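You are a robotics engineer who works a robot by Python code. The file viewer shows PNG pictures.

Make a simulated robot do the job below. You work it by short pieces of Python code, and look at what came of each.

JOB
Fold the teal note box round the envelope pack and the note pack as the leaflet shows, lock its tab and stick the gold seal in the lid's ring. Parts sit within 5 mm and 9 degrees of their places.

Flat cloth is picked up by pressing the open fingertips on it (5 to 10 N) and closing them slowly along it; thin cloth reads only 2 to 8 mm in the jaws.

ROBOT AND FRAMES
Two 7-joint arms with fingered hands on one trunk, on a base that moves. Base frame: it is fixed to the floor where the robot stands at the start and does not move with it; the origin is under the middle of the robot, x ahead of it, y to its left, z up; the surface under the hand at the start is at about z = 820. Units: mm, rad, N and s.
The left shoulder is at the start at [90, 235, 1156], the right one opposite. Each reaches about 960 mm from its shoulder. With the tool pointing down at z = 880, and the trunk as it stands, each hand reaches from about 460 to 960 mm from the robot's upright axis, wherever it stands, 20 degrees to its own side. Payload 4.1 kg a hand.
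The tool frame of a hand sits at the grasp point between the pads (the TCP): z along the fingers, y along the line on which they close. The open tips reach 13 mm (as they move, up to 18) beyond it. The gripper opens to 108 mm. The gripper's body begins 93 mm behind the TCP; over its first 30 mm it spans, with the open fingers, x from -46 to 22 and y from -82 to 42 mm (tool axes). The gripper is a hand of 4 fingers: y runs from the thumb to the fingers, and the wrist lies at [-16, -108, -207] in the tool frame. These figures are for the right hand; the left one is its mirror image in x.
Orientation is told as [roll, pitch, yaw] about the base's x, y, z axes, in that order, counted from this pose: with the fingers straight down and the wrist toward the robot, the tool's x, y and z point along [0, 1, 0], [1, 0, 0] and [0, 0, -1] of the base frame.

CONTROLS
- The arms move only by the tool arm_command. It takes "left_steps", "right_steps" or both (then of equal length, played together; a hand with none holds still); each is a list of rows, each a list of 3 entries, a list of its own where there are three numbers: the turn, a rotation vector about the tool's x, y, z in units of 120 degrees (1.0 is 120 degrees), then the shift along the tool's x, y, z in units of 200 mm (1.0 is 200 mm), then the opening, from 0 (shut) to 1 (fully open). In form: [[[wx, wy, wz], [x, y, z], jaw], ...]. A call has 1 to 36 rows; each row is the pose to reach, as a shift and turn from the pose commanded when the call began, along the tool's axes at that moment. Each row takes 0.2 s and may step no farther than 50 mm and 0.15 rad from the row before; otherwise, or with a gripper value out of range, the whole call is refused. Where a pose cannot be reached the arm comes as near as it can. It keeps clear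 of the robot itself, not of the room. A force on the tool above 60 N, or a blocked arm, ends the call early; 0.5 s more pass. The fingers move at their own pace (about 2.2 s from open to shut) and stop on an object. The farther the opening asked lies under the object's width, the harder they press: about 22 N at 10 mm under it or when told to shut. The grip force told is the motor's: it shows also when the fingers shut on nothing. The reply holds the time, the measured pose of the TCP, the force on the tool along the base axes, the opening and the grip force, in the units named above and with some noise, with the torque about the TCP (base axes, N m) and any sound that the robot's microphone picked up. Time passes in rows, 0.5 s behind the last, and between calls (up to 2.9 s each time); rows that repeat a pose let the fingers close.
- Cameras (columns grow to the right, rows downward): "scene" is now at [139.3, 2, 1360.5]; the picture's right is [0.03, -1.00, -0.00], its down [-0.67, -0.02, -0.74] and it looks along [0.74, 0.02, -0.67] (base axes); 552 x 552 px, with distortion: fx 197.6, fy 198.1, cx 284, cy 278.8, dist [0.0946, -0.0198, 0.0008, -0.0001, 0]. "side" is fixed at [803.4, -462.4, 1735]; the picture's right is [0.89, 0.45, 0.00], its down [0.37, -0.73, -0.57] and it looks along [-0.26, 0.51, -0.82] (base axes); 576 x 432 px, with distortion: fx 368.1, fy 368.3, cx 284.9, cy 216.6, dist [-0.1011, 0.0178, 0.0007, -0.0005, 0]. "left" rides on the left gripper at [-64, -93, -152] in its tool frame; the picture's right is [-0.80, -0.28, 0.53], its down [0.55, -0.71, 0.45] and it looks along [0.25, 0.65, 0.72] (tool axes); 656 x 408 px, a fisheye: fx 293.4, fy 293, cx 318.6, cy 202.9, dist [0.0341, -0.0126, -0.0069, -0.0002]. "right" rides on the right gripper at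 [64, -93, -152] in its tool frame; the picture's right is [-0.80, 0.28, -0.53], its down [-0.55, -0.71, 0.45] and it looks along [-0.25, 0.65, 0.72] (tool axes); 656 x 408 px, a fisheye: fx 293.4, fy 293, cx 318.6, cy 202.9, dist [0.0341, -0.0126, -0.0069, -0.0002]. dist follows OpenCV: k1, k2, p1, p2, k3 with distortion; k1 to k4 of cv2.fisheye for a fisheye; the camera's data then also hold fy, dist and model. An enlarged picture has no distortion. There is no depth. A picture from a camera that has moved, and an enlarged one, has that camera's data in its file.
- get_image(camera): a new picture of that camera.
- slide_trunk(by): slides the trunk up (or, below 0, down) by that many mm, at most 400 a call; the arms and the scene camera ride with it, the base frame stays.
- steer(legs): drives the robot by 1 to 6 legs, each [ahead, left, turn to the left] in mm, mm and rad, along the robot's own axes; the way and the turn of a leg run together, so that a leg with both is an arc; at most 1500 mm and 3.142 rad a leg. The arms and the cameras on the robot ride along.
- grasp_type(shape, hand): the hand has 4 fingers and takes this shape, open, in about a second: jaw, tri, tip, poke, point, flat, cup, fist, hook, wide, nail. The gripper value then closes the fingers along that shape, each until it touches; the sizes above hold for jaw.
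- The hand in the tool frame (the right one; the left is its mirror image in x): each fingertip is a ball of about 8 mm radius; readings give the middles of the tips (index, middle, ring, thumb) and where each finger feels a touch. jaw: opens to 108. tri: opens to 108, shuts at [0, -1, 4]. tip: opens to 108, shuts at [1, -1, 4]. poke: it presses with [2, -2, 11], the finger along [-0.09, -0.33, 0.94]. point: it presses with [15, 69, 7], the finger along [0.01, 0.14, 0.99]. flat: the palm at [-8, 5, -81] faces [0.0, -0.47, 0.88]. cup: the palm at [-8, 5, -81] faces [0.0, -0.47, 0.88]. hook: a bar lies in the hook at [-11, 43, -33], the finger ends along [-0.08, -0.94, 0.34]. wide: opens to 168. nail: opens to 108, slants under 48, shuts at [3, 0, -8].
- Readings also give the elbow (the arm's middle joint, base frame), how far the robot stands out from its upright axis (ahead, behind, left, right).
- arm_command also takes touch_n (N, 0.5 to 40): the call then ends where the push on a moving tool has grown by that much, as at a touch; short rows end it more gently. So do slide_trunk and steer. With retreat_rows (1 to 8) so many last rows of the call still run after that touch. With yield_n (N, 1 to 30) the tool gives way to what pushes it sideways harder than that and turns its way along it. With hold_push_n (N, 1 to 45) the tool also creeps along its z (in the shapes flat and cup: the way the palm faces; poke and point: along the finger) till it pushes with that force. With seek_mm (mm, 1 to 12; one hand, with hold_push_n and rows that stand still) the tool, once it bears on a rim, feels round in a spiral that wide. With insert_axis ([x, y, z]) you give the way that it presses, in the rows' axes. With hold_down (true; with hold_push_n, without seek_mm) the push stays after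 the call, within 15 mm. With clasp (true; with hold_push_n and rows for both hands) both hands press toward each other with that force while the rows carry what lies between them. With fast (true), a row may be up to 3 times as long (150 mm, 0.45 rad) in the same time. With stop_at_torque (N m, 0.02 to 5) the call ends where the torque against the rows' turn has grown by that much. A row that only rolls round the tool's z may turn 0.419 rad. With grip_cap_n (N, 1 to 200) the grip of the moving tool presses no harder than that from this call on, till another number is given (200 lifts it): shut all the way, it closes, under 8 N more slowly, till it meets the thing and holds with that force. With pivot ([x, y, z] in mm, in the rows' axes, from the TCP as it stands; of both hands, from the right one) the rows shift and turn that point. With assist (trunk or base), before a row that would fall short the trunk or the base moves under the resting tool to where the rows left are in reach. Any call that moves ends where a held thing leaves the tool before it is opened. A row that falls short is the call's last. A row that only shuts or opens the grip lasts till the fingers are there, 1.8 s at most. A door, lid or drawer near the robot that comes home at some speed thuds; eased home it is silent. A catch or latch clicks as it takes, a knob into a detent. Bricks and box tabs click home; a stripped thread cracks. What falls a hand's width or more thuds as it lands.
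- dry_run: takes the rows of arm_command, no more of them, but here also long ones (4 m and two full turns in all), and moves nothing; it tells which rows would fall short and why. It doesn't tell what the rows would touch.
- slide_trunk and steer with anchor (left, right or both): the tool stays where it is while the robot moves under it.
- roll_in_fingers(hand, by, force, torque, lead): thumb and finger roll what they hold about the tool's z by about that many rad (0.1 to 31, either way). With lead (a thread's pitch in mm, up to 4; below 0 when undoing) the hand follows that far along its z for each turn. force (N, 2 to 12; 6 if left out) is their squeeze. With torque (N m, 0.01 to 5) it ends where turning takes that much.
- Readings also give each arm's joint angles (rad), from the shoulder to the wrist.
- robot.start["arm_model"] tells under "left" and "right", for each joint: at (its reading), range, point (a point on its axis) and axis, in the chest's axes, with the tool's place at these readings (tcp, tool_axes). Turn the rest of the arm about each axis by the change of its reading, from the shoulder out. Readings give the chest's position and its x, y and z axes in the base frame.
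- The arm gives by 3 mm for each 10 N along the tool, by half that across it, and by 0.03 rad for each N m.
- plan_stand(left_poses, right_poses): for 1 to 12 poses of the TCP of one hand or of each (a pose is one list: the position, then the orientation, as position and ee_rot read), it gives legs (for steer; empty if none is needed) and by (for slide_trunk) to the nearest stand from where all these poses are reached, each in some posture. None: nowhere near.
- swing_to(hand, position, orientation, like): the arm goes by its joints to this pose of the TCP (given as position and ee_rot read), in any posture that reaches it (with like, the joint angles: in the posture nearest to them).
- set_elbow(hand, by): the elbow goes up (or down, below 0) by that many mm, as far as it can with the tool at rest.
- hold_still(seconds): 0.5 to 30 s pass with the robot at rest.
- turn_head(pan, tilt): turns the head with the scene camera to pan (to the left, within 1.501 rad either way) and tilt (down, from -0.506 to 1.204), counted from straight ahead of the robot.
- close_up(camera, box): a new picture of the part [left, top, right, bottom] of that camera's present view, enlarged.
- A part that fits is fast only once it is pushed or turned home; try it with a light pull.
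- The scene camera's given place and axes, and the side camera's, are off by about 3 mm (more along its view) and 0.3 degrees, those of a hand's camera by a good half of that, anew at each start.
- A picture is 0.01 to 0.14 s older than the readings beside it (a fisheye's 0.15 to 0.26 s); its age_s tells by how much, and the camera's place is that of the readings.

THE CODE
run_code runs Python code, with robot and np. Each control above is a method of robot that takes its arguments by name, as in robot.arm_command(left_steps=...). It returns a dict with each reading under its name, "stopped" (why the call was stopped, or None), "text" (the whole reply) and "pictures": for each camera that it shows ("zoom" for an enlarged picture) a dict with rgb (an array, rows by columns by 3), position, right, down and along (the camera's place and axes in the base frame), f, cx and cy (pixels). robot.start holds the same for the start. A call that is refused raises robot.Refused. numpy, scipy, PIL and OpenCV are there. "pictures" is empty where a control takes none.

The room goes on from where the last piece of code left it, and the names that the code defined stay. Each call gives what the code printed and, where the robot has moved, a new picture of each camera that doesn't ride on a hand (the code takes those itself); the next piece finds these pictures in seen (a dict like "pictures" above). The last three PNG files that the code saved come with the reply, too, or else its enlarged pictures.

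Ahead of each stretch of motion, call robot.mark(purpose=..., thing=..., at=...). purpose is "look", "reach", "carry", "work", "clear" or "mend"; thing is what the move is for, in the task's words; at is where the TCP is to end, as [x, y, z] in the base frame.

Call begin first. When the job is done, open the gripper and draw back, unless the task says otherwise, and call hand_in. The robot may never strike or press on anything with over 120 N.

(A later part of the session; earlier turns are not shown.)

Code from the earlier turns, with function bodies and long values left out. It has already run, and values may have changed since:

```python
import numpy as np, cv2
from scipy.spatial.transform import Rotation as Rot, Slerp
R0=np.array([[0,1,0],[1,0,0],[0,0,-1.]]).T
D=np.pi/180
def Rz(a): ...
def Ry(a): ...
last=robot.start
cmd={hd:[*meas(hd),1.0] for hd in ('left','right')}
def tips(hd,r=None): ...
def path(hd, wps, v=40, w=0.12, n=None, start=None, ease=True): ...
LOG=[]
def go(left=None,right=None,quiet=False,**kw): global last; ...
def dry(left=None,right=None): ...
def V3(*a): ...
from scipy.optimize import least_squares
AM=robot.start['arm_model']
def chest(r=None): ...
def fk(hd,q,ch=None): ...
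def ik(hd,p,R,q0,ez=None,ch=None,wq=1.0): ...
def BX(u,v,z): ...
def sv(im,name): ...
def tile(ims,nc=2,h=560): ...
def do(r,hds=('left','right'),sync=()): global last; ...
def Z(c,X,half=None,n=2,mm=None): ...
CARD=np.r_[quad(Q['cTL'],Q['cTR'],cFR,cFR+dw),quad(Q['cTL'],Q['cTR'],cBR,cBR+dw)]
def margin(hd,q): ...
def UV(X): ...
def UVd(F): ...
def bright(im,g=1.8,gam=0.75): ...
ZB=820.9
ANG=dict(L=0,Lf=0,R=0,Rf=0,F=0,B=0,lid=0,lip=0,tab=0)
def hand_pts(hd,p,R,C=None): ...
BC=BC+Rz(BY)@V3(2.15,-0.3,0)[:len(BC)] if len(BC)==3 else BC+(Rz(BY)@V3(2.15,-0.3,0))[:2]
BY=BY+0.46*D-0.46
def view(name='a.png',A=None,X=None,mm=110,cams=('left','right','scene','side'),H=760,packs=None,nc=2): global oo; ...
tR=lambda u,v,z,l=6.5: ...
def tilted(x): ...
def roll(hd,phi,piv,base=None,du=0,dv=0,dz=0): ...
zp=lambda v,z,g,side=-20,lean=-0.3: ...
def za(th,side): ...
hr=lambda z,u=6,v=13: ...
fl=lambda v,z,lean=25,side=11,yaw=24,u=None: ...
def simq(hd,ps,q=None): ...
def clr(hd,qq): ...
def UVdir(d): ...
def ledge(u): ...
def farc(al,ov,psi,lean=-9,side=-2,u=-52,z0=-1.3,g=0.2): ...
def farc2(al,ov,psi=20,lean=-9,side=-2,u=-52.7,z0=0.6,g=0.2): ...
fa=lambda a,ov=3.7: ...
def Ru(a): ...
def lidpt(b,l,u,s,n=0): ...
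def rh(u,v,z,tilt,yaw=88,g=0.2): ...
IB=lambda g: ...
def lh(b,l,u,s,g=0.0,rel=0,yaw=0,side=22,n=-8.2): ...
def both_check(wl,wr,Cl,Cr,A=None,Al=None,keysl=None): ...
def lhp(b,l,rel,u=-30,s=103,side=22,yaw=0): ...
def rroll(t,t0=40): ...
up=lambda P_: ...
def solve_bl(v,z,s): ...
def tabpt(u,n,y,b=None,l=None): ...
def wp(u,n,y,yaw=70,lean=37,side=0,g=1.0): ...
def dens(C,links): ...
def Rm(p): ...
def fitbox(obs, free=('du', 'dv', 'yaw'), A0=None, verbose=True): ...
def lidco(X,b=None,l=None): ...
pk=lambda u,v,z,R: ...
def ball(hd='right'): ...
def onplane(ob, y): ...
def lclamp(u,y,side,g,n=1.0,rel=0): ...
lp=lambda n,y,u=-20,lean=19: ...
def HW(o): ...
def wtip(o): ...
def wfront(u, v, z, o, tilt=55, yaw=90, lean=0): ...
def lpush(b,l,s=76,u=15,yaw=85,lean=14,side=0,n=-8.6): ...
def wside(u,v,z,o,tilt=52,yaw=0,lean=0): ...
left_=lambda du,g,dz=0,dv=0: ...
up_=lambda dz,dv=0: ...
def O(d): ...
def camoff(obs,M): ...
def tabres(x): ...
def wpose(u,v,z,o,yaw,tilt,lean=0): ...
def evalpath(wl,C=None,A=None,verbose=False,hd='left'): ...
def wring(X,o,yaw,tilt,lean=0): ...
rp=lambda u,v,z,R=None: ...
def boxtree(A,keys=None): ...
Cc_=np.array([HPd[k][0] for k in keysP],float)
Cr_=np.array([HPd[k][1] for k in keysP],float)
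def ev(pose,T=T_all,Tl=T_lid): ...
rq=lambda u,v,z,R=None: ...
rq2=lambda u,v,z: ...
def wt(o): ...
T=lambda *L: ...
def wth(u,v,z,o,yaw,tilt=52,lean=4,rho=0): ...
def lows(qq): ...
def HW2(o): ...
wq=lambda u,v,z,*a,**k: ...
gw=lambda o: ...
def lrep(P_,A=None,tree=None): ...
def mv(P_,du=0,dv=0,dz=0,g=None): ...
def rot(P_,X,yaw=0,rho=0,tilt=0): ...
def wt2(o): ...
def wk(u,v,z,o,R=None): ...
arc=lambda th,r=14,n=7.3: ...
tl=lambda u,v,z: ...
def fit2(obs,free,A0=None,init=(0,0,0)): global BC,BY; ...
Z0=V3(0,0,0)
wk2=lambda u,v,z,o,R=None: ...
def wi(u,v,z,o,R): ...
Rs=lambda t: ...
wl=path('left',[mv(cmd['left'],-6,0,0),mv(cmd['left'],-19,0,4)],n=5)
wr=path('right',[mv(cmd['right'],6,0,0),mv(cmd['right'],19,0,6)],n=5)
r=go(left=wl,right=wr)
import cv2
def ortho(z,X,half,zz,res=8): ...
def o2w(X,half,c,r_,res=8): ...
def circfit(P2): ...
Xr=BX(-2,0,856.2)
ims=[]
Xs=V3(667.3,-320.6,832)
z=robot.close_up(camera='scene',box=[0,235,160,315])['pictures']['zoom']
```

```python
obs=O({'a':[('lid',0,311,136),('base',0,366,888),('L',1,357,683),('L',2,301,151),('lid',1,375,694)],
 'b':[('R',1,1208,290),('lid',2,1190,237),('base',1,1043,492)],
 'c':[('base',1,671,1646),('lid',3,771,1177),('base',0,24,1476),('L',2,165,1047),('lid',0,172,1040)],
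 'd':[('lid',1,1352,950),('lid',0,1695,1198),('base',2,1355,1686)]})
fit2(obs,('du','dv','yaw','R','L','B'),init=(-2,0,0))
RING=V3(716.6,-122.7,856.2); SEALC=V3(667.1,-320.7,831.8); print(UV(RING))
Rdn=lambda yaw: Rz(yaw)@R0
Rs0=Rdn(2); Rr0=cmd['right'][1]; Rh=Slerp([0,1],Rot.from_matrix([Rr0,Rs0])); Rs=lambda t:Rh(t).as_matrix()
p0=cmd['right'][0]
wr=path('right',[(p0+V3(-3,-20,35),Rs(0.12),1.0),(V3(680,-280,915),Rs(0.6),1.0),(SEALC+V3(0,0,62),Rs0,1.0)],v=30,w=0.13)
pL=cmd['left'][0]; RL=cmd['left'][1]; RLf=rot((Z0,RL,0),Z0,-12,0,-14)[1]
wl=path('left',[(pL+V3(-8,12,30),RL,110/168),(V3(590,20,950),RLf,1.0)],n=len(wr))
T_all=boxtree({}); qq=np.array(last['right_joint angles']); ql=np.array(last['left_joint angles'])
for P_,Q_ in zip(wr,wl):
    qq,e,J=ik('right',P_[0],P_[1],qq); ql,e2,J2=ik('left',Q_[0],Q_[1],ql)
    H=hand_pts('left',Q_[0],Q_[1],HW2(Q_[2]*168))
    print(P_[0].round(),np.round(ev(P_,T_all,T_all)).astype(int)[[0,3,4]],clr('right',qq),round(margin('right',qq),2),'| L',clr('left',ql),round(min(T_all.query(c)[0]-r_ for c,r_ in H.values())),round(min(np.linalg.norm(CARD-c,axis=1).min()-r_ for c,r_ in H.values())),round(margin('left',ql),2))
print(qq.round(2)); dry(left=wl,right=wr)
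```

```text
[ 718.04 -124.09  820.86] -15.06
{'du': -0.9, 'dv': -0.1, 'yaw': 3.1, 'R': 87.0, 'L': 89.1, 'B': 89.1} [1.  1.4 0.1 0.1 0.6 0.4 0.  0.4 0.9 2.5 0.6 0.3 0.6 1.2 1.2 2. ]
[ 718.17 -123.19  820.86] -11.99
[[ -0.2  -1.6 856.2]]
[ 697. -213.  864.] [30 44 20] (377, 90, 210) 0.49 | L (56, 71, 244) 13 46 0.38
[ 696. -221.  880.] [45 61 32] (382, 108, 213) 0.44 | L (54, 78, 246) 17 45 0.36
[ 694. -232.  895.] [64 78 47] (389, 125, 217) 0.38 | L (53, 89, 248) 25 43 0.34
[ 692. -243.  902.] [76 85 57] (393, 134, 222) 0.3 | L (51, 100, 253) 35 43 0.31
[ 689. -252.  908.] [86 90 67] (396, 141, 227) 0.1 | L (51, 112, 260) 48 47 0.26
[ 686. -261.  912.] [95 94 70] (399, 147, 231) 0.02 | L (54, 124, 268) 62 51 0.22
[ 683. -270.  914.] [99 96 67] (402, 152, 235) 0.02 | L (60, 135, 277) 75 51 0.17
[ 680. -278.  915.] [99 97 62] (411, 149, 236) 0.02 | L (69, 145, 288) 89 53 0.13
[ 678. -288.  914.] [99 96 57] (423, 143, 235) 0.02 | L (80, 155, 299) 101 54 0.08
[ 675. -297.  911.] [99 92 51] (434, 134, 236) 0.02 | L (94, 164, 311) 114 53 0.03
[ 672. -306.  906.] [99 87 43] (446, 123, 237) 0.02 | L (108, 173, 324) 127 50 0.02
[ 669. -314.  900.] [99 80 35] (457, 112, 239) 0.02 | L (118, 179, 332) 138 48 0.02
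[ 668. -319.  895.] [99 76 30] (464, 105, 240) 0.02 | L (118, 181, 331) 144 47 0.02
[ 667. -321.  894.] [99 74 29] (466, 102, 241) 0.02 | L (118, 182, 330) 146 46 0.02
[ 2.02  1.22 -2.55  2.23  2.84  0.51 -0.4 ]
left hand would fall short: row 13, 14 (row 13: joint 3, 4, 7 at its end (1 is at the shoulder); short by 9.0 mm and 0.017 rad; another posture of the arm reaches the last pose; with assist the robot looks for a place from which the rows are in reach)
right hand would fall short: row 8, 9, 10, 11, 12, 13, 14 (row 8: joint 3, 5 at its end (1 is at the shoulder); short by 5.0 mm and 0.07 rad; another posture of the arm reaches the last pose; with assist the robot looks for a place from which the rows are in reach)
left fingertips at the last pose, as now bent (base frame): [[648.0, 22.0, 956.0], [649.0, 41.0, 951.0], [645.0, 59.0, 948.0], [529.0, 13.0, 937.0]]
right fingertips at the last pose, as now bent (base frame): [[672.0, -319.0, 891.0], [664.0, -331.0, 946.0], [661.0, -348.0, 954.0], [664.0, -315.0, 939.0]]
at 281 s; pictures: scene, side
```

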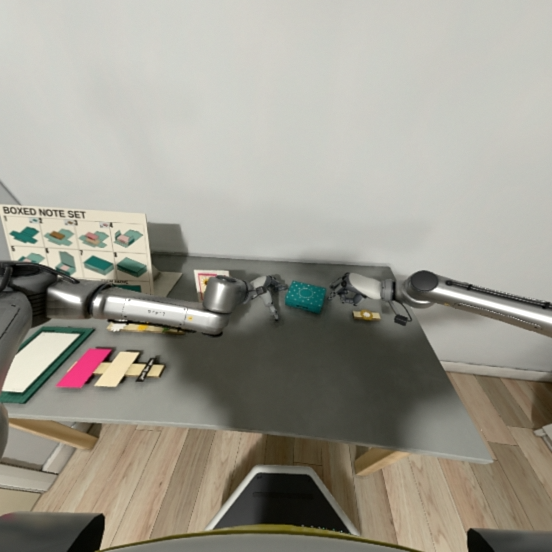

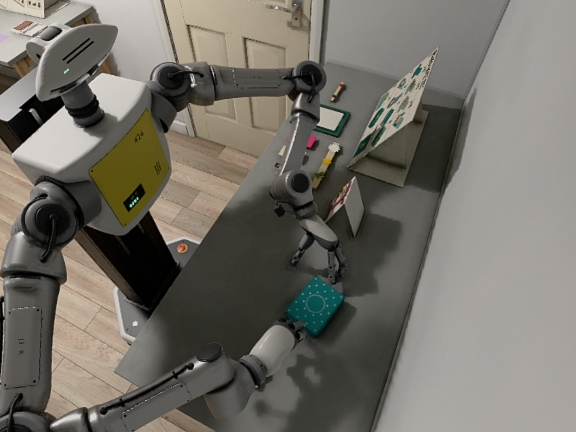

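```python
for c in ('scene','side','right'):
    r=robot.get_image(camera=c); im=r['pictures'][c]['rgb']
    sv(cv2.resize(im,None,fx=2,fy=2,interpolation=cv2.INTER_CUBIC),c+'.png')
print(r['text'])
print(AM['right']['range'])
```

```text
taken
[[-1.15192, 2.96706], [-0.40143, 2.56563], [-2.56563, 2.56563], [0.03491, 2.51327], [-2.86234, 2.86234], [-2.00713, 2.00713], [-3.00197, 3.00197]]
at 281 s; pictures: scene.png, side.png, right.png
```

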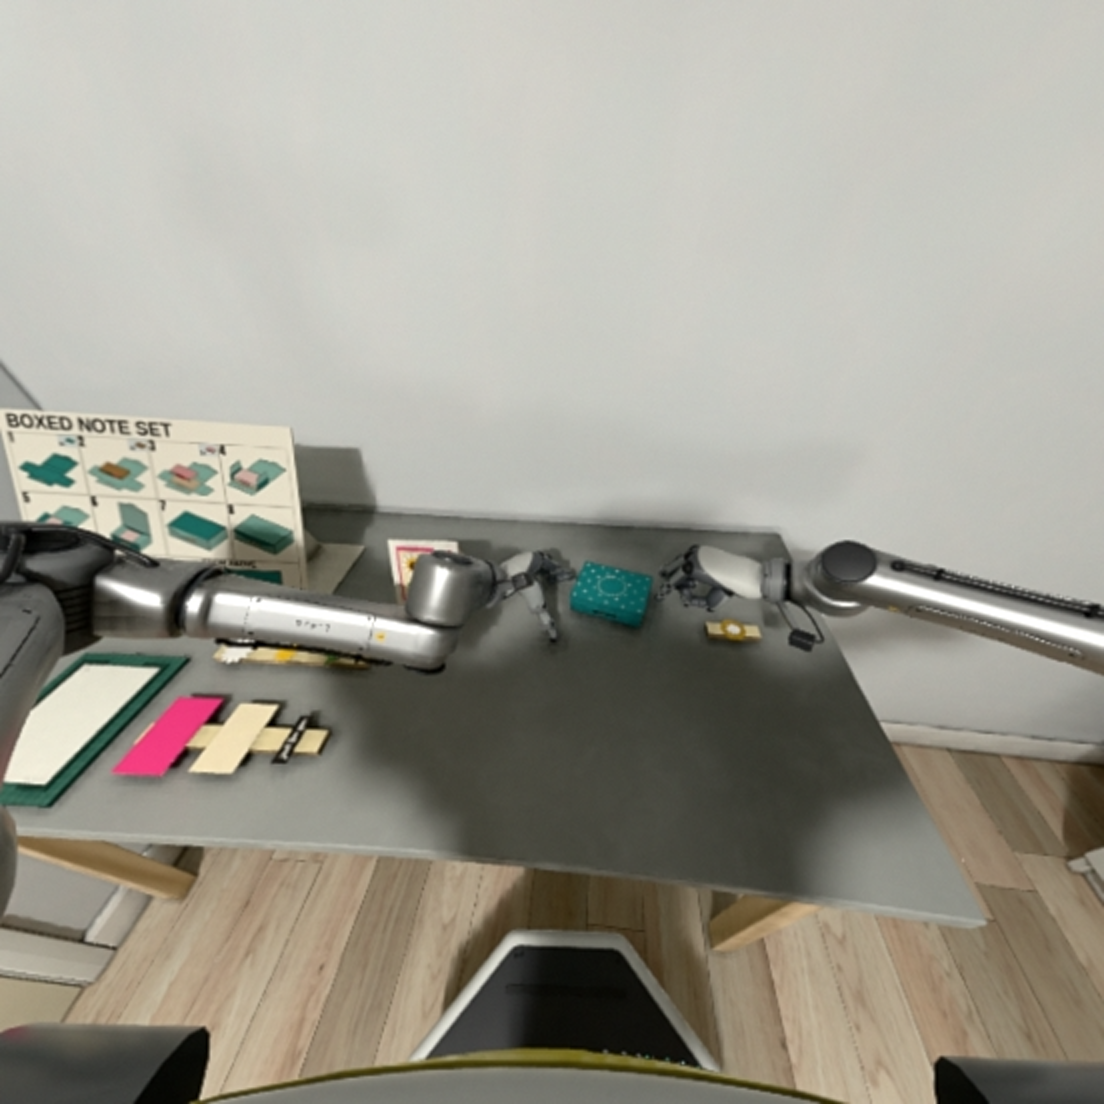

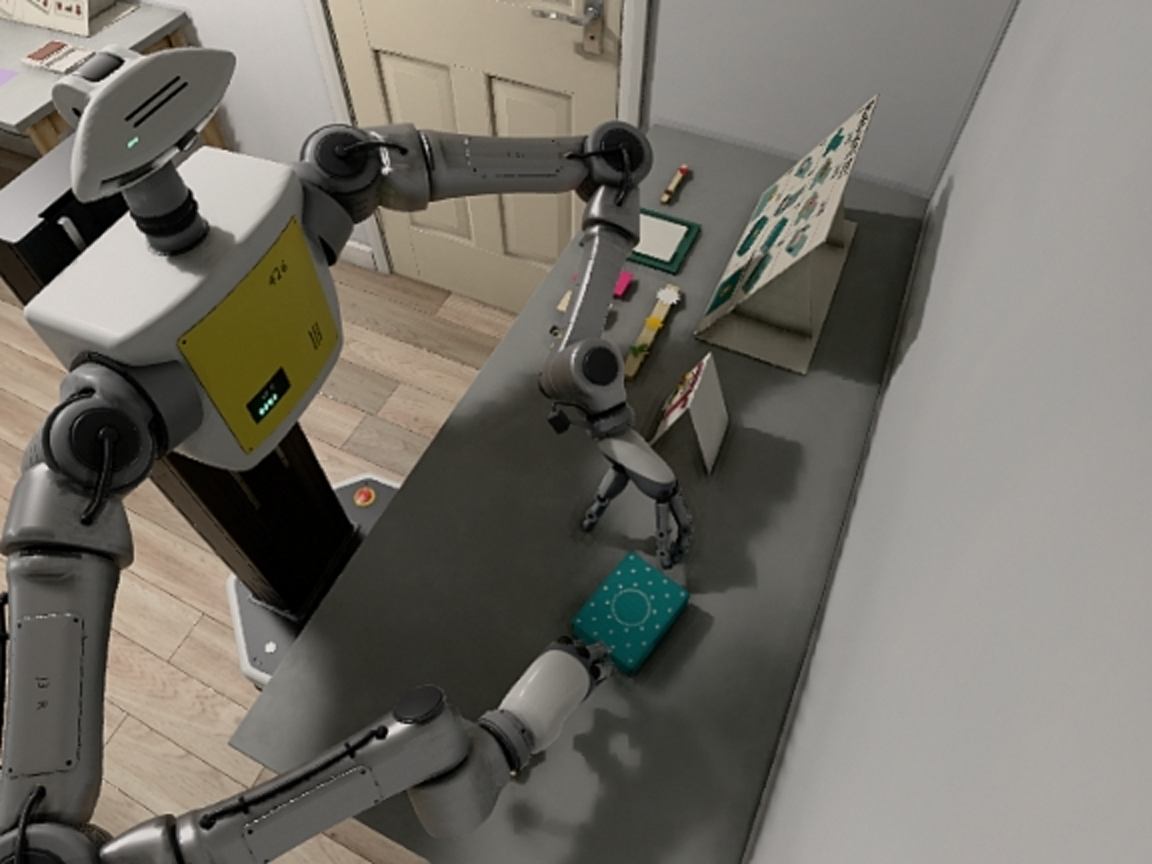

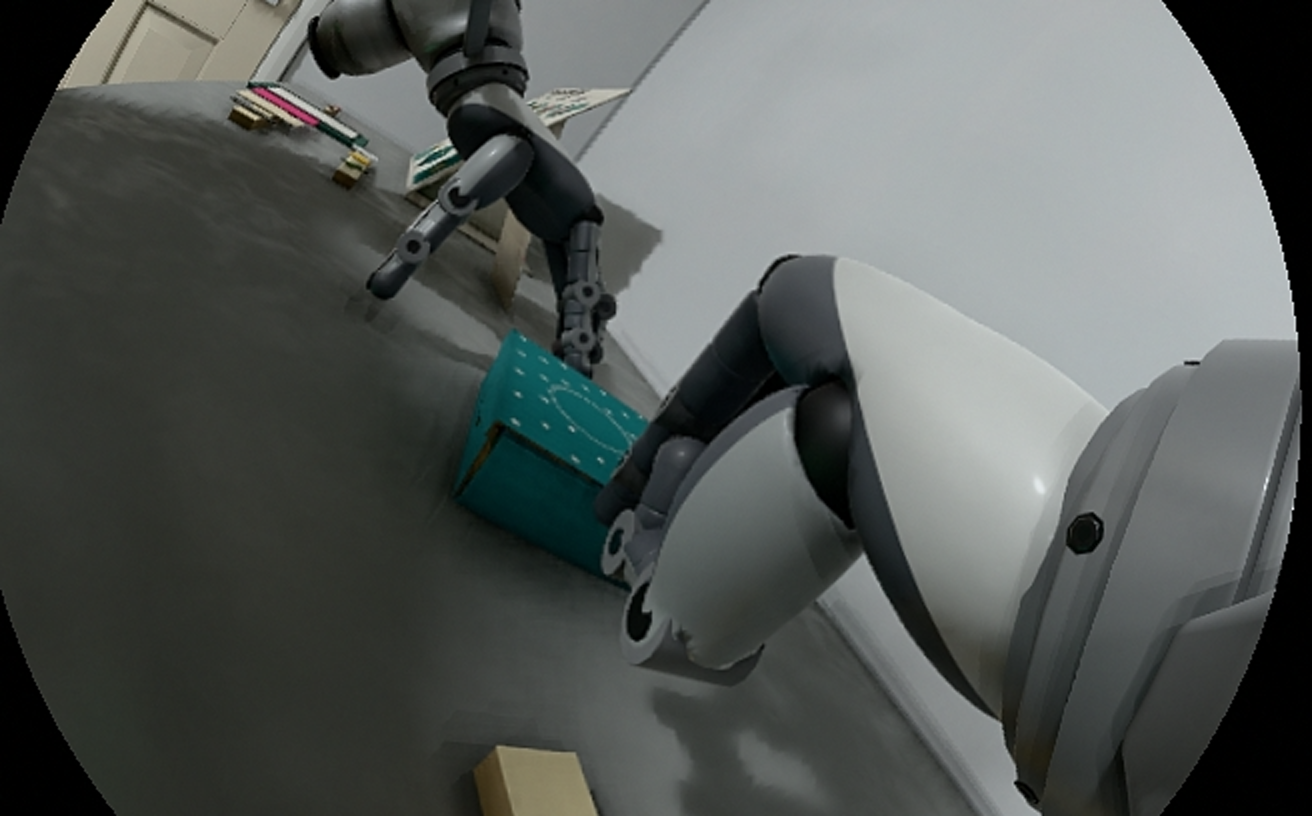

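```python
print(chest())
qR=np.array(last['right_joint angles']); qL=np.array(last['left_joint angles'])
print(qR, fk('right',qR)[2].round())
for yaw in (2,15,30):
  for lean in (0,):
    for q0 in (qR, V3(1.26,1.0,-1.2).tolist()+[1.78,2.1,-0.8,-0.8], [0.8,1.2,-1,2,-1,0.8,2.2],[0.8,1.5,-1.4,2,1.5,-1,0],[0.8,0.8,-0.6,2,2.6,-1.5,-1.5]):
        q,e,J=ik('right',SEALC+V3(0,0,62),Rdn(yaw),np.array(q0),wq=0.3)
        print(yaw,q.round(2),round(e,1),'elb',J[3].round(),'m',round(margin('right',q),2))
print(robot.start['text'][:1500])
```

```text
(array([  97.5, -111.1, 1135.9]), array([[ 1.  , -0.09,  0.  ],
       [ 0.09,  1.  , -0.  ],
       [-0.  ,  0.  ,  1.  ]]))
[ 0.81  1.23 -1.01  2.02  2.23 -0.28 -0.97] [[ 177. -270. 1136.]
 [ 198. -340. 1142.]
 [ 256. -438. 1124.]
 [ 418. -648. 1074.]
 [ 498. -576. 1051.]
 [ 644. -414.  968.]
 [ 660. -364.  952.]]
2 [ 2.02  1.22 -2.55  2.23  2.84  0.51 -0.4 ] 121.4 elb [ 456. -568. 1332.] m 0.02
2 [ 0.67  1.13 -0.78  2.39  0.66 -1.54  1.29] 0.0 elb [ 410. -639. 1026.] m 0.12
2 [ 1.33  1.38 -1.65  2.41  0.64 -1.14  1.68] 0.0 elb [ 432. -642. 1197.] m 0.1
2 [ 0.82  1.25 -1.    2.4   0.68 -1.41  1.42] 0.0 elb [ 417. -651. 1082.] m 0.11
2 [ 0.44  0.49 -0.26  2.33  0.35 -1.97  0.68] 0.0 elb [ 392. -486.  843.] m 0.03
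15 [ 0.63  1.18 -0.73  2.38  0.75 -1.36  1.06] 0.0 elb [ 395. -653. 1036.] m 0.13
15 [ 0.64  1.2  -0.76  2.38  0.75 -1.34  1.07] 0.0 elb [ 395. -655. 1043.] m 0.13
15 [ 1.96  1.33 -2.55  1.93 -0.81  0.04  2.98] 71.4 elb [ 431. -604. 1312.] m 0.02
15 [ 0.8   1.31 -0.98  2.39  0.75 -1.21  1.19] 0.0 elb [ 401. -663. 1096.] m 0.13
15 [ 0.42  0.56 -0.21  2.34  0.54 -1.87  0.53] 0.0 elb [ 385. -510.  852.] m 0.14
30 [ 0.66  1.27 -0.76  2.34  0.91 -1.13  0.79] 0.0 elb [ 385. -667. 1067.] m 0.17
30 [ 0.69  1.3  -0.81  2.35  0.91 -1.09  0.82] 0.0 elb [ 386. -669. 1079.] m 0.17
30 [ 2.    1.3  -2.55  1.93 -0.96  0.09  2.98] 31.6 elb [ 436. -593. 1324.] m 0.02
30 [ 0.82  1.37 -1.    2.35  0.89 -0.99  0.89] 0.0 elb [ 390. -672. 1117.] m 0.16
30 [ 0.41  0.67 -0.18  2.32  0.79 -1.72  0.37] 0.0 elb [ 380. -548.  874.] m 0.2
time_s: 0.0
left_position: [626.6, 179.9, 1044.2]
left_ee_rot: [-0.001, 0.001, 0.001]
left_ft_force: [-0.4, 0.3, -0.3]
left_torque: [-0.01, 0.0, -0.01]
left_opening: 107.6
left_grip_force: 0.0
left_shape: jaw
left_fingertips: [[-8.5, 60.4, 4.9], [10.3, 60.8, 4.2], [28.3, 61.8, 0.0], [6.9, -60.8, 1.3]]
left_joint angles: [1.194, 1.03, -0.864, 2.197, 1.016, -1.648, 1.295]
left_elbow: [378.3, 490.2, 1139.9]
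right_position: [567.4, -257.0, 1087.9]
right_ee_rot: [0.0, 0.002, 0.002]
right_ft_force: [-0.2, 0.1, -0.2]
right_torque: [0.01, -0.03, 0.05]
right_opening: 107.9
right_grip_force: 0.1
right_shape: jaw
right_fingertips: [[8.5, 60.8, 3.1], [-10.0, 62.2, 4.4], [-28.3, 62.4, 0.2], [-7.3, -61.1, 2.2]]
right_joint angles: [1.114, 1.232, -0.496, 1.979, -1.899, 1.669, -2.285]
right_elbow: [317.2, -543.6, 1166.4]
trunk travel left (down, up): [-650.0, 290.0]
robot x, y, heading: [1.1, -4.1, 0.004]
stands out: [710.0, 289.0, 564.0, 627.0]
chest position: [4.2, -0.8, 1144.1]
chest axes: [[1.0, 0.0, -0.0041], [0.0, 1.0, 0.0004], [0.0041, -0.0004, 1.0]]
head pan, tilt: [0.031, 0.73]
at 281 s; pictures: none, as the robot has not moved
```

```python
print(Cc_.shape, Cc_.min(0).round(), Cc_.max(0).round(), BC, BY)
def dbox(C,r_):
    Q=(C-V3(*BC[:2],838))@Rz(BY); q=np.abs(Q)-V3(46,58,18.5)
    return (np.linalg.norm(np.maximum(q,0),axis=1)+np.minimum(q.max(1),0)-r_).min()
print('box now',dbox(cmd['right'][0]+Cc_@cmd['right'][1].T,Cr_))
YG=6
HOV=SEALC+V3(0,0,60)
q1,e,J=ik('right',HOV,Rdn(YG),np.array([0.8,1.25,-1.0,2.4,0.7,-1.35,1.35]),wq=0.3); print(q1.round(2),e)
q0,e,_=ik('right',cmd['right'][0],cmd['right'][1],qR,wq=0.3)
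for s in np.linspace(0,1,11):
    p,R,J=fk('right',q0+s*(q1-q0)); print(round(s,1),p.round(),(Rot.from_matrix(R@R0.T).as_euler('xyz')/D).round())
for nm,X,Y in (('pick',SEALC+V3(0,0,5),YG),('over',RING+V3(0,0,40),YG-14),('place',RING+V3(0,0,12),YG-14)):
    q,e,J=ik('right',X,Rdn(Y),q1,wq=0.3); print(nm,q.round(2),round(e,1),J[3].round())
```

```text
(44, 3) [ -34.  -93. -152.] [64. 34.  3.] [ 718.17 -123.19  820.86] -11.992484914747175
box now 22.198770091511086
[ 0.81  1.26 -0.99  2.4   0.69 -1.34  1.35] 1.398932067333594e-05
0.0 [ 697. -210.  859.] [ -0. -35.  72.]
0.1 [ 671. -211.  852.] [  6. -30.  72.]
0.2 [ 650. -218.  845.] [ 11. -22.  70.]
0.3 [ 635. -229.  838.] [ 14. -14.  68.]
0.4 [ 625. -242.  834.] [16. -6. 64.]
0.5 [ 621. -257.  832.] [15.  1. 59.]
0.6 [ 623. -272.  834.] [12.  7. 51.]
0.7 [ 630. -286.  840.] [ 8. 10. 41.]
0.8 [ 640. -299.  852.] [ 4. 10. 30.]
0.9 [ 653. -311.  869.] [ 1.  6. 18.]
1.0 [ 667. -321.  892.] [-0.  0.  6.]
pick [ 0.71  1.21 -1.05  2.34  0.54 -1.29  1.35] 0.0 [ 404. -651. 1049.]
over [ 1.12  0.65 -1.15  2.07  0.65 -1.79  1.68] 0.0 [ 551. -454. 1036.]
place [ 1.07  0.64 -1.17  2.04  0.59 -1.76  1.68] 0.0 [ 544. -454. 1017.]
at 281 s; pictures: none, as the robot has not moved
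```

```python
Rs=lambda s: fk('right',q0+s*(q1-q0))[1]
wR=[(V3(682,-228,884),Rs(0.18),1),(V3(655,-268,903),Rs(0.5),1),(V3(656,-303,902),Rs(0.8),1),(HOV,Rdn(YG),1)]
pR=path('right',wR,v=40,w=0.14)
q=qR.copy()
for p,R,g in pR:
    q,e,J=ik('right',p,R,q,wq=1); C=p+Cc_@R.T
    print(p.round(),q.round(2),round(e,1),'box',round(dbox(C,Cr_)),'tab',round((C[:,2]-Cr_).min()-820),clr('right',q))
RLc=cmd['left'][1]; gl=cmd['left'][2]
for tgt in (V3(620,0,925),V3(600,10,950),V3(585,10,960)):
    pL=path('left',[(cmd['left'][0]+V3(-12,12,28),None,None),(tgt,None,None)],v=30)
    q=qL.copy(); o=[]
    for p,R,g in pL:
        q,e,J=ik('left',p,R,q,wq=1); o.append((round(e,1),round(margin('left',q),2),clr('left',q)[0]))
    print(tgt,q.round(2),o)
    dry(left=pL)
dry(right=pR)
```

```text
[ 696. -212.  862.] [ 0.82  1.23 -1.02  2.    2.24 -0.3  -0.95] 0.0 box 24 tab 32 (376, 88, 209)
[ 692. -216.  869.] [ 0.88  1.25 -1.07  2.    2.23 -0.34 -0.88] 0.0 box 30 tab 39 (378, 97, 208)
[ 686. -223.  879.] [ 0.97  1.27 -1.11  2.    2.23 -0.43 -0.78] 0.0 box 42 tab 50 (381, 110, 205)
[ 678. -233.  888.] [ 1.07  1.3  -1.21  2.02  2.17 -0.48 -0.61] 0.0 box 56 tab 58 (384, 121, 206)
[ 668. -245.  895.] [ 1.19  1.35 -1.33  2.08  2.02 -0.49 -0.35] 0.0 box 71 tab 66 (385, 132, 211)
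[ 659. -256.  901.] [ 1.27  1.37 -1.4   2.12  1.9  -0.56 -0.13] 0.0 box 86 tab 71 (387, 139, 215)
[ 655. -267.  903.] [ 1.33  1.36 -1.44  2.13  1.83 -0.65  0.04] 0.0 box 95 tab 74 (387, 143, 214)
[ 655. -277.  903.] [ 1.34  1.39 -1.48  2.19  1.62 -0.66  0.29] 0.0 box 102 tab 73 (392, 145, 216)
[ 655. -286.  903.] [ 1.33  1.4  -1.49  2.24  1.42 -0.71  0.54] 0.0 box 110 tab 73 (397, 147, 219)
[ 656. -295.  902.] [ 1.32  1.41 -1.49  2.28  1.27 -0.79  0.76] 0.0 box 118 tab 73 (400, 148, 222)
[ 656. -302.  902.] [ 1.32  1.4  -1.49  2.31  1.15 -0.89  0.94] 0.0 box 125 tab 72 (403, 150, 224)
[ 657. -309.  901.] [ 1.28  1.41 -1.48  2.35  0.99 -0.94  1.13] 0.0 box 131 tab 71 (410, 149, 230)
[ 661. -314.  898.] [ 1.23  1.41 -1.47  2.38  0.84 -1.01  1.31] 0.0 box 135 tab 68 (411, 146, 236)
[ 664. -318.  895.] [ 1.19  1.4  -1.46  2.39  0.73 -1.08  1.44] 0.0 box 137 tab 65 (403, 142, 240)
[ 666. -320.  892.] [ 1.17  1.39 -1.46  2.4   0.67 -1.13  1.52] 0.0 box 139 tab 62 (398, 140, 241)
[ 667. -321.  892.] [ 1.17  1.38 -1.46  2.4   0.65 -1.15  1.54] 0.0 box 139 tab 62 (396, 139, 242)
[620.   0. 925.] [ 1.24  1.18 -1.6   2.41  0.26 -0.84  2.2 ] [(np.float64(0.0), np.float64(0.35), 54), (np.float64(0.0), np.float64(0.29), 51), (np.float64(0.0), np.float64(0.22), 51), (np.float64(0.0), np.float64(0.14), 62), (np.float64(0.0), np.float64(0.1), 71)]
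every row is in reach
left fingertips at the last pose, as now bent (base frame): [[677.0, -9.0, 930.0], [682.0, 8.0, 921.0], [682.0, 24.0, 913.0], [558.0, 3.0, 914.0]]
[600.  10. 950.] [ 1.3   1.25 -1.63  2.49  0.29 -0.84  2.22] [(np.float64(0.0), np.float64(0.36), 54), (np.float64(0.0), np.float64(0.28), 51), (np.float64(0.0), np.float64(0.21), 51), (np.float64(0.0), np.float64(0.13), 64), (np.float64(0.0), np.float64(0.05), 86), (np.float64(0.0), np.float64(0.02), 96)]
every row is in reach
left fingertips at the last pose, as now bent (base frame): [[657.0, 1.0, 955.0], [662.0, 18.0, 946.0], [662.0, 34.0, 938.0], [538.0, 13.0, 939.0]]
[585.  10. 960.] [ 1.73  1.25 -2.14  2.49  0.03 -0.72  2.6 ] [(np.float64(0.0), np.float64(0.36), 54), (np.float64(0.0), np.float64(0.29), 51), (np.float64(0.0), np.float64(0.22), 51), (np.float64(0.0), np.float64(0.15), 61), (np.float64(0.0), np.float64(0.07), 81), (np.float64(0.0), np.float64(0.02), 104), (np.float64(0.0), np.float64(0.02), 114)]
every row is in reach
left fingertips at the last pose, as now bent (base frame): [[642.0, 1.0, 965.0], [647.0, 18.0, 956.0], [647.0, 34.0, 948.0], [523.0, 13.0, 949.0]]
every row is in reach
right fingertips at the last pose, as now bent (base frame): [[672.0, -319.0, 889.0], [665.0, -331.0, 944.0], [663.0, -348.0, 952.0], [663.0, -315.0, 937.0]]
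at 281 s; pictures: scene, side
```

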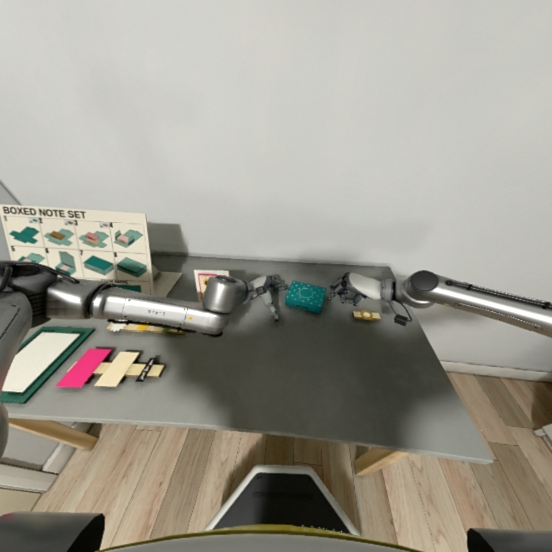

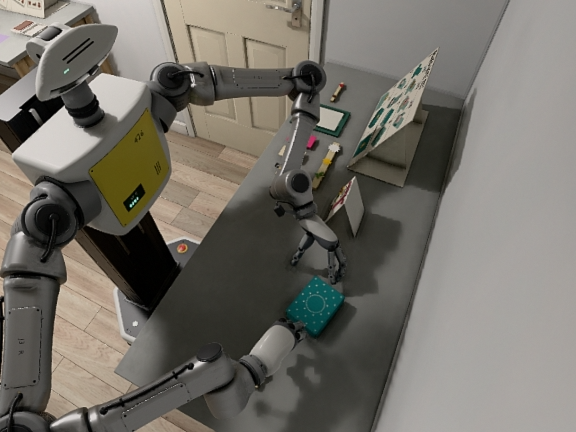

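```python
LT=V3(612,10,935)
pL=path('left',[(cmd['left'][0]+V3(-12,12,28),None,None),(LT,None,None)],v=30,n=10)
robot.mark(purpose='reach',thing='gold seal',at=HOV.round(1).tolist())
r=go(left=pL,right=pR)
if not r['stopped']:
    r=do(robot.grasp_type(shape='tri',hand='right')); cmd['right'][2]=1.0
print(tips('right').round(1))
rr=robot.get_image(camera='right'); sv(cv2.resize(rr['pictures']['right']['rgb'],None,fx=2,fy=2,interpolation=cv2.INTER_CUBIC),'right.png')
```

```text
t 285.0 stopped: None
left p [610.9, 10.1, 934.9] rpy [-33.7  -4.2   1.7] F [-0.5, 1.3, 0.5] open 108.5 grip 0.0 elb [381.0, 450.8, 1157.3]
   tips [[-9.8, 60.1, 3.8], [10.1, 62.0, 3.7], [28.4, 62.5, 1.0], [8.0, -61.1, 1.1]] err [-1.1  0.1 -0.1] 0.27 q [1.243, 1.229, -1.597, 2.459, 0.265, -0.834, 2.194]
right p [667.6, -320.3, 892.2] rpy [-0.2  0.3  6.1] F [0.1, 0.2, 0.1] open 0.1 grip 0.0 elb [427.4, -648.2, 1201.3]
   tips [[2.3, -1.1, 3.3], [-9.7, -4.5, -51.5], [-26.9, -8.2, -60.0], [5.8, -3.7, -44.4]] err [0.5 0.4 0.4] 0.36 q [1.325, 1.403, -1.658, 2.412, 0.63, -1.086, 1.611]
  > left joints allow a turn about the tool's z of: [6.283, -1.222]
  > right joints allow a turn about the tool's z of: [1.571, -0.873]
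t 285.9 stopped: None
left p [611.0, 10.1, 934.9] rpy [-33.6  -4.3   1.7] F [0.2, -0.3, -0.3] open 108.5 grip 0.0 elb [381.0, 450.8, 1157.3]
   tips [[-9.8, 60.1, 3.8], [10.1, 62.0, 3.7], [28.4, 62.5, 1.0], [8.0, -61.1, 1.1]] err [-1.   0.1 -0.1] 0.24 q [1.243, 1.229, -1.597, 2.459, 0.265, -0.834, 2.194]
right p [667.7, -320.4, 892.1] rpy [-0.2  0.3  6.2] F [1.7, 0.7, -0.7] open 102.3 grip 0.0 elb [427.4, -648.2, 1201.3]
   tips [[6.7, 57.3, 5.0], [-9.0, 54.0, 4.3], [-26.9, -8.2, -60.0], [-7.2, -59.4, 2.6]] err [0.6 0.3 0.3] 0.38 q [1.326, 1.403, -1.658, 2.412, 0.632, -1.086, 1.609]
[[ 723.9 -307.6  886.8]
 [ 722.3 -323.5  887.6]
 [ 662.7 -347.8  952.2]
 [ 609.4 -334.   889.8]]
at 286 s; pictures: scene, side, right.png
```

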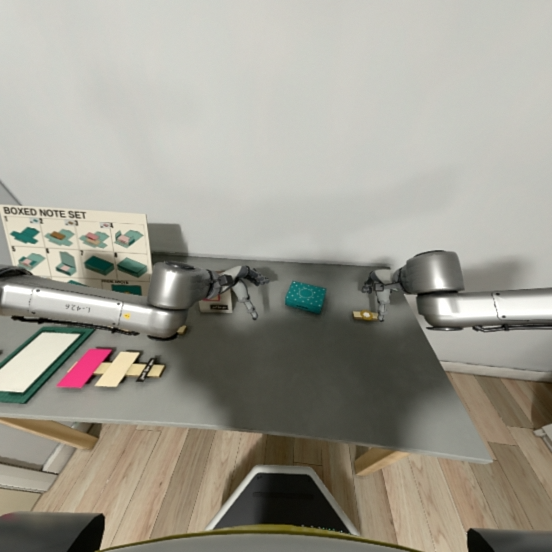

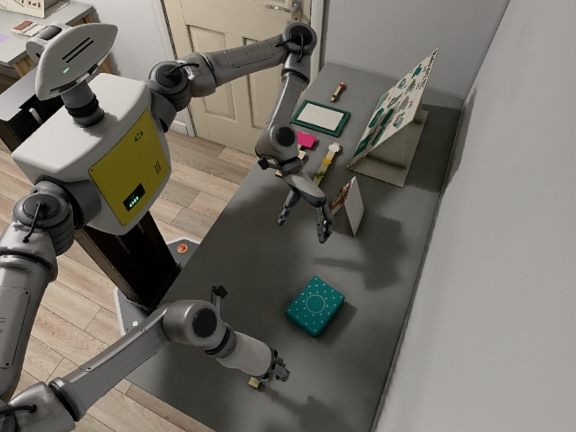

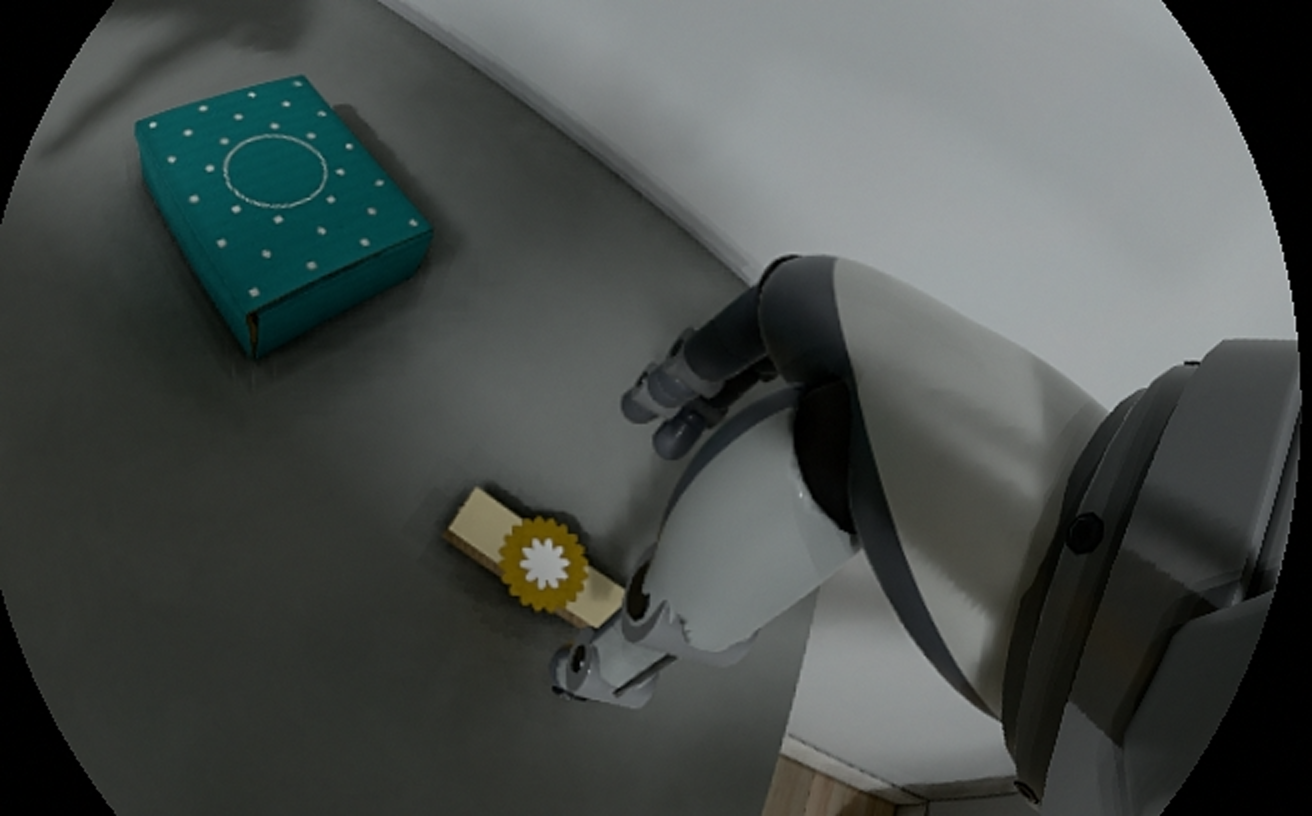

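```python
def mark_c(im,X,half,c,rad,col=(255,0,0),res=8):
    im=np.ascontiguousarray(im)
    cc=((X[1]-c[1]+half)*res-.5,(X[0]-c[0]+half)*res-.5)
    cv2.circle(im,(int(round(cc[0]*4)),int(round(cc[1]*4))),int(rad*res*4),col,1,cv2.LINE_AA,2); cv2.drawMarker(im,(int(cc[0]),int(cc[1])),col,cv2.MARKER_CROSS,14,1)
    return im
ims=[]
for c,X,rad in (('right',SEALC,20),('scene',SEALC,20),('right',RING,23),('left',RING,23),('scene',RING,23),('side',RING,23)):
    z=Z(c,X,n=3,mm=55); z['rgb']=bright(z['rgb'],1.3,0.85)
    o=ortho(z,X,36,X[2]); ims.append(mark_c(o.copy(),X,36,X,rad))
sv(tile(ims,3,576),'a.png')
```

```text
at 286 s; pictures: a.png
```

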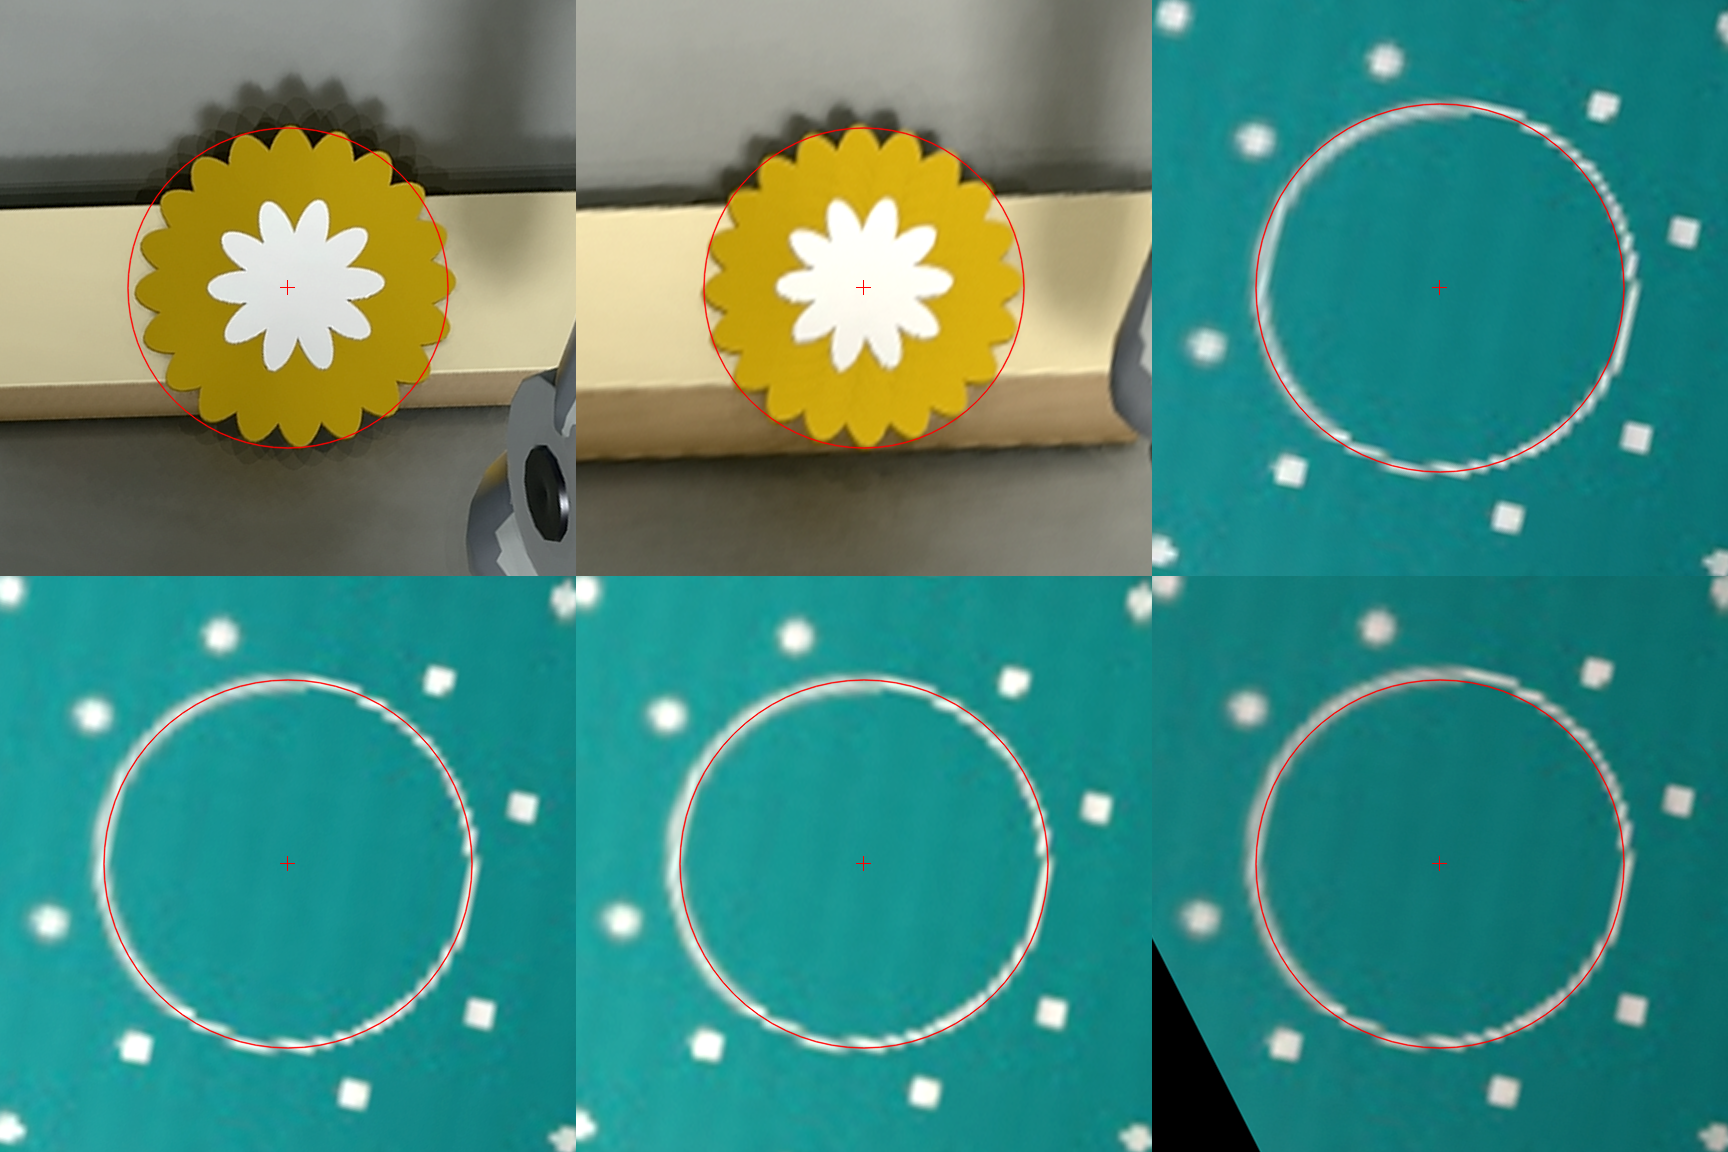

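```python
seen_=set()
for r_ in LOG:
    for hd in ('left','right'):
        if r_.get(hd+'_shape') in ('jaw','tri','tip','wide'):
            k=(hd,r_[hd+'_shape'],round(r_[hd+'_opening']/6))
            if k not in seen_:
                seen_.add(k); print(hd,r_[hd+'_shape'],r_[hd+'_opening'],r_[hd+'_fingertips'],r_[hd+'_grip_force'])
z=Z('scene',V3(800,480,900),n=3,mm=220); sv(bright(z['rgb'],1.1,0.9),'a.png')
```

```text
left jaw 107.6 [[-8.5, 60.4, 4.9], [10.3, 60.8, 4.2], [28.3, 61.8, 0.0], [6.9, -60.8, 1.3]] 0.1
right tri 105.5 [[10.9, 60.7, 3.6], [-10.0, 62.2, 4.4], [-27.5, -7.0, -58.3], [-7.3, -61.1, 2.2]] 0.1
right tri 100.6 [[9.3, 55.8, 5.1], [-9.5, 56.0, 4.2], [-27.4, -7.8, -60.3], [-7.5, -55.1, 3.4]] 0.1
right tri 91.0 [[10.1, 52.8, 5.3], [-10.1, 53.5, 3.9], [-27.4, -7.6, -59.4], [-6.8, -53.2, 2.9]] 0.1
right tri 72.9 [[8.8, 43.2, 4.1], [-10.8, 44.4, 3.4], [-27.0, -6.9, -66.8], [-5.0, -44.0, 2.4]] 10.2
left tri 105.5 [[-10.9, 60.4, 3.8], [10.3, 60.8, 4.2], [26.4, -8.4, -56.9], [6.9, -60.8, 1.3]] 0.1
left tri 93.1 [[-8.2, 52.5, 5.0], [10.4, 53.0, 3.8], [27.3, -8.4, -59.7], [6.6, -53.8, 3.0]] 0.0
left tri 92.4 [[-9.4, 53.4, 3.6], [8.8, 52.8, 3.9], [27.3, -8.4, -59.7], [6.6, -53.8, 3.0]] 0.1
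left tri 84.7 [[-9.9, 50.2, 3.8], [9.1, 51.0, 3.7], [26.4, -6.8, -59.4], [5.6, -51.3, 1.3]] 0.1
left tri 69.4 [[-9.0, 41.5, 4.4], [8.6, 42.2, 4.2], [26.6, -6.4, -69.5], [5.2, -43.5, 2.8]] 10.2
left wide 157.2 [[-7.3, 89.6, -18.3], [10.1, 87.8, -16.5], [29.2, 86.8, -18.9], [10.1, -89.4, -14.1]] 0.1
left wide 143.0 [[-7.7, 78.7, -7.1], [10.1, 80.1, -7.3], [28.4, 76.7, -9.0], [9.4, -80.0, -5.9]] 4.8
left wide 121.3 [[-9.4, 67.0, -0.4], [10.1, 69.2, 0.0], [27.1, 64.0, -1.0], [8.0, -66.1, -0.9]] 0.8
left wide 167.5 [[-9.3, 92.0, -18.4], [9.6, 91.0, -18.7], [26.7, 91.6, -22.7], [9.9, -89.7, -15.7]] 0.0
left wide 140.4 [[-8.5, 79.5, -7.2], [10.4, 77.5, -7.5], [27.8, 78.7, -10.9], [8.5, -76.8, -6.8]] 0.0
left wide 133.1 [[-9.0, 73.0, -2.8], [10.1, 73.9, -3.1], [27.0, 71.7, -4.3], [9.3, -73.6, -5.0]] 0.0
left wide 115.6 [[-8.8, 64.1, 1.6], [9.6, 65.7, 2.3], [27.1, 66.0, -2.2], [8.0, -64.0, 0.4]] 0.0
left wide 99.0 [[-9.5, 57.4, 4.9], [9.4, 60.1, 3.4], [26.5, 54.9, 0.1], [5.4, -53.3, 3.2]] 4.3
left wide 100.0 [[-9.0, 56.4, 5.5], [9.9, 59.3, 4.3], [27.5, 52.8, -0.1], [5.4, -53.3, 3.2]] 3.2
left wide 106.4 [[-7.9, 52.6, 5.5], [9.6, 60.9, 3.7], [27.0, 62.8, -0.7], [7.1, -57.8, 2.3]] 6.5
left wide 90.4 [[-8.4, 49.8, 4.8], [9.7, 58.2, 3.6], [26.7, 58.9, -0.8], [5.8, -52.3, 3.2]] 2.0
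at 286 s; pictures: a.png
```

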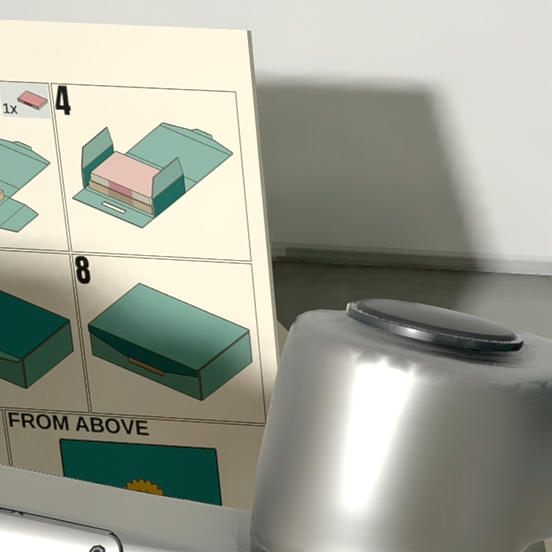

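```python
r1=robot.close_up(camera='side',box=[345,125,395,175]); sv(bright(r1['pictures']['zoom']['rgb'],1.3,0.85),'a.png')
r2=robot.close_up(camera='scene',box=[95,275,155,325]); sv(bright(r2['pictures']['zoom']['rgb'],1.3,0.85),'b.png')
im=robot.start['pictures']['scene']['rgb']; sv(cv2.resize(im,None,fx=2,fy=2,interpolation=cv2.INTER_CUBIC),'c.png')
import os; print([f for f in os.listdir('.') if f.endswith('.png')])
```

```text
['a.png', 'c.png', 'scene.png', 's2.png', 's1.png', 'side.png', 'b.png', 'right.png']
at 286 s; pictures: a.png, b.png, c.png
```

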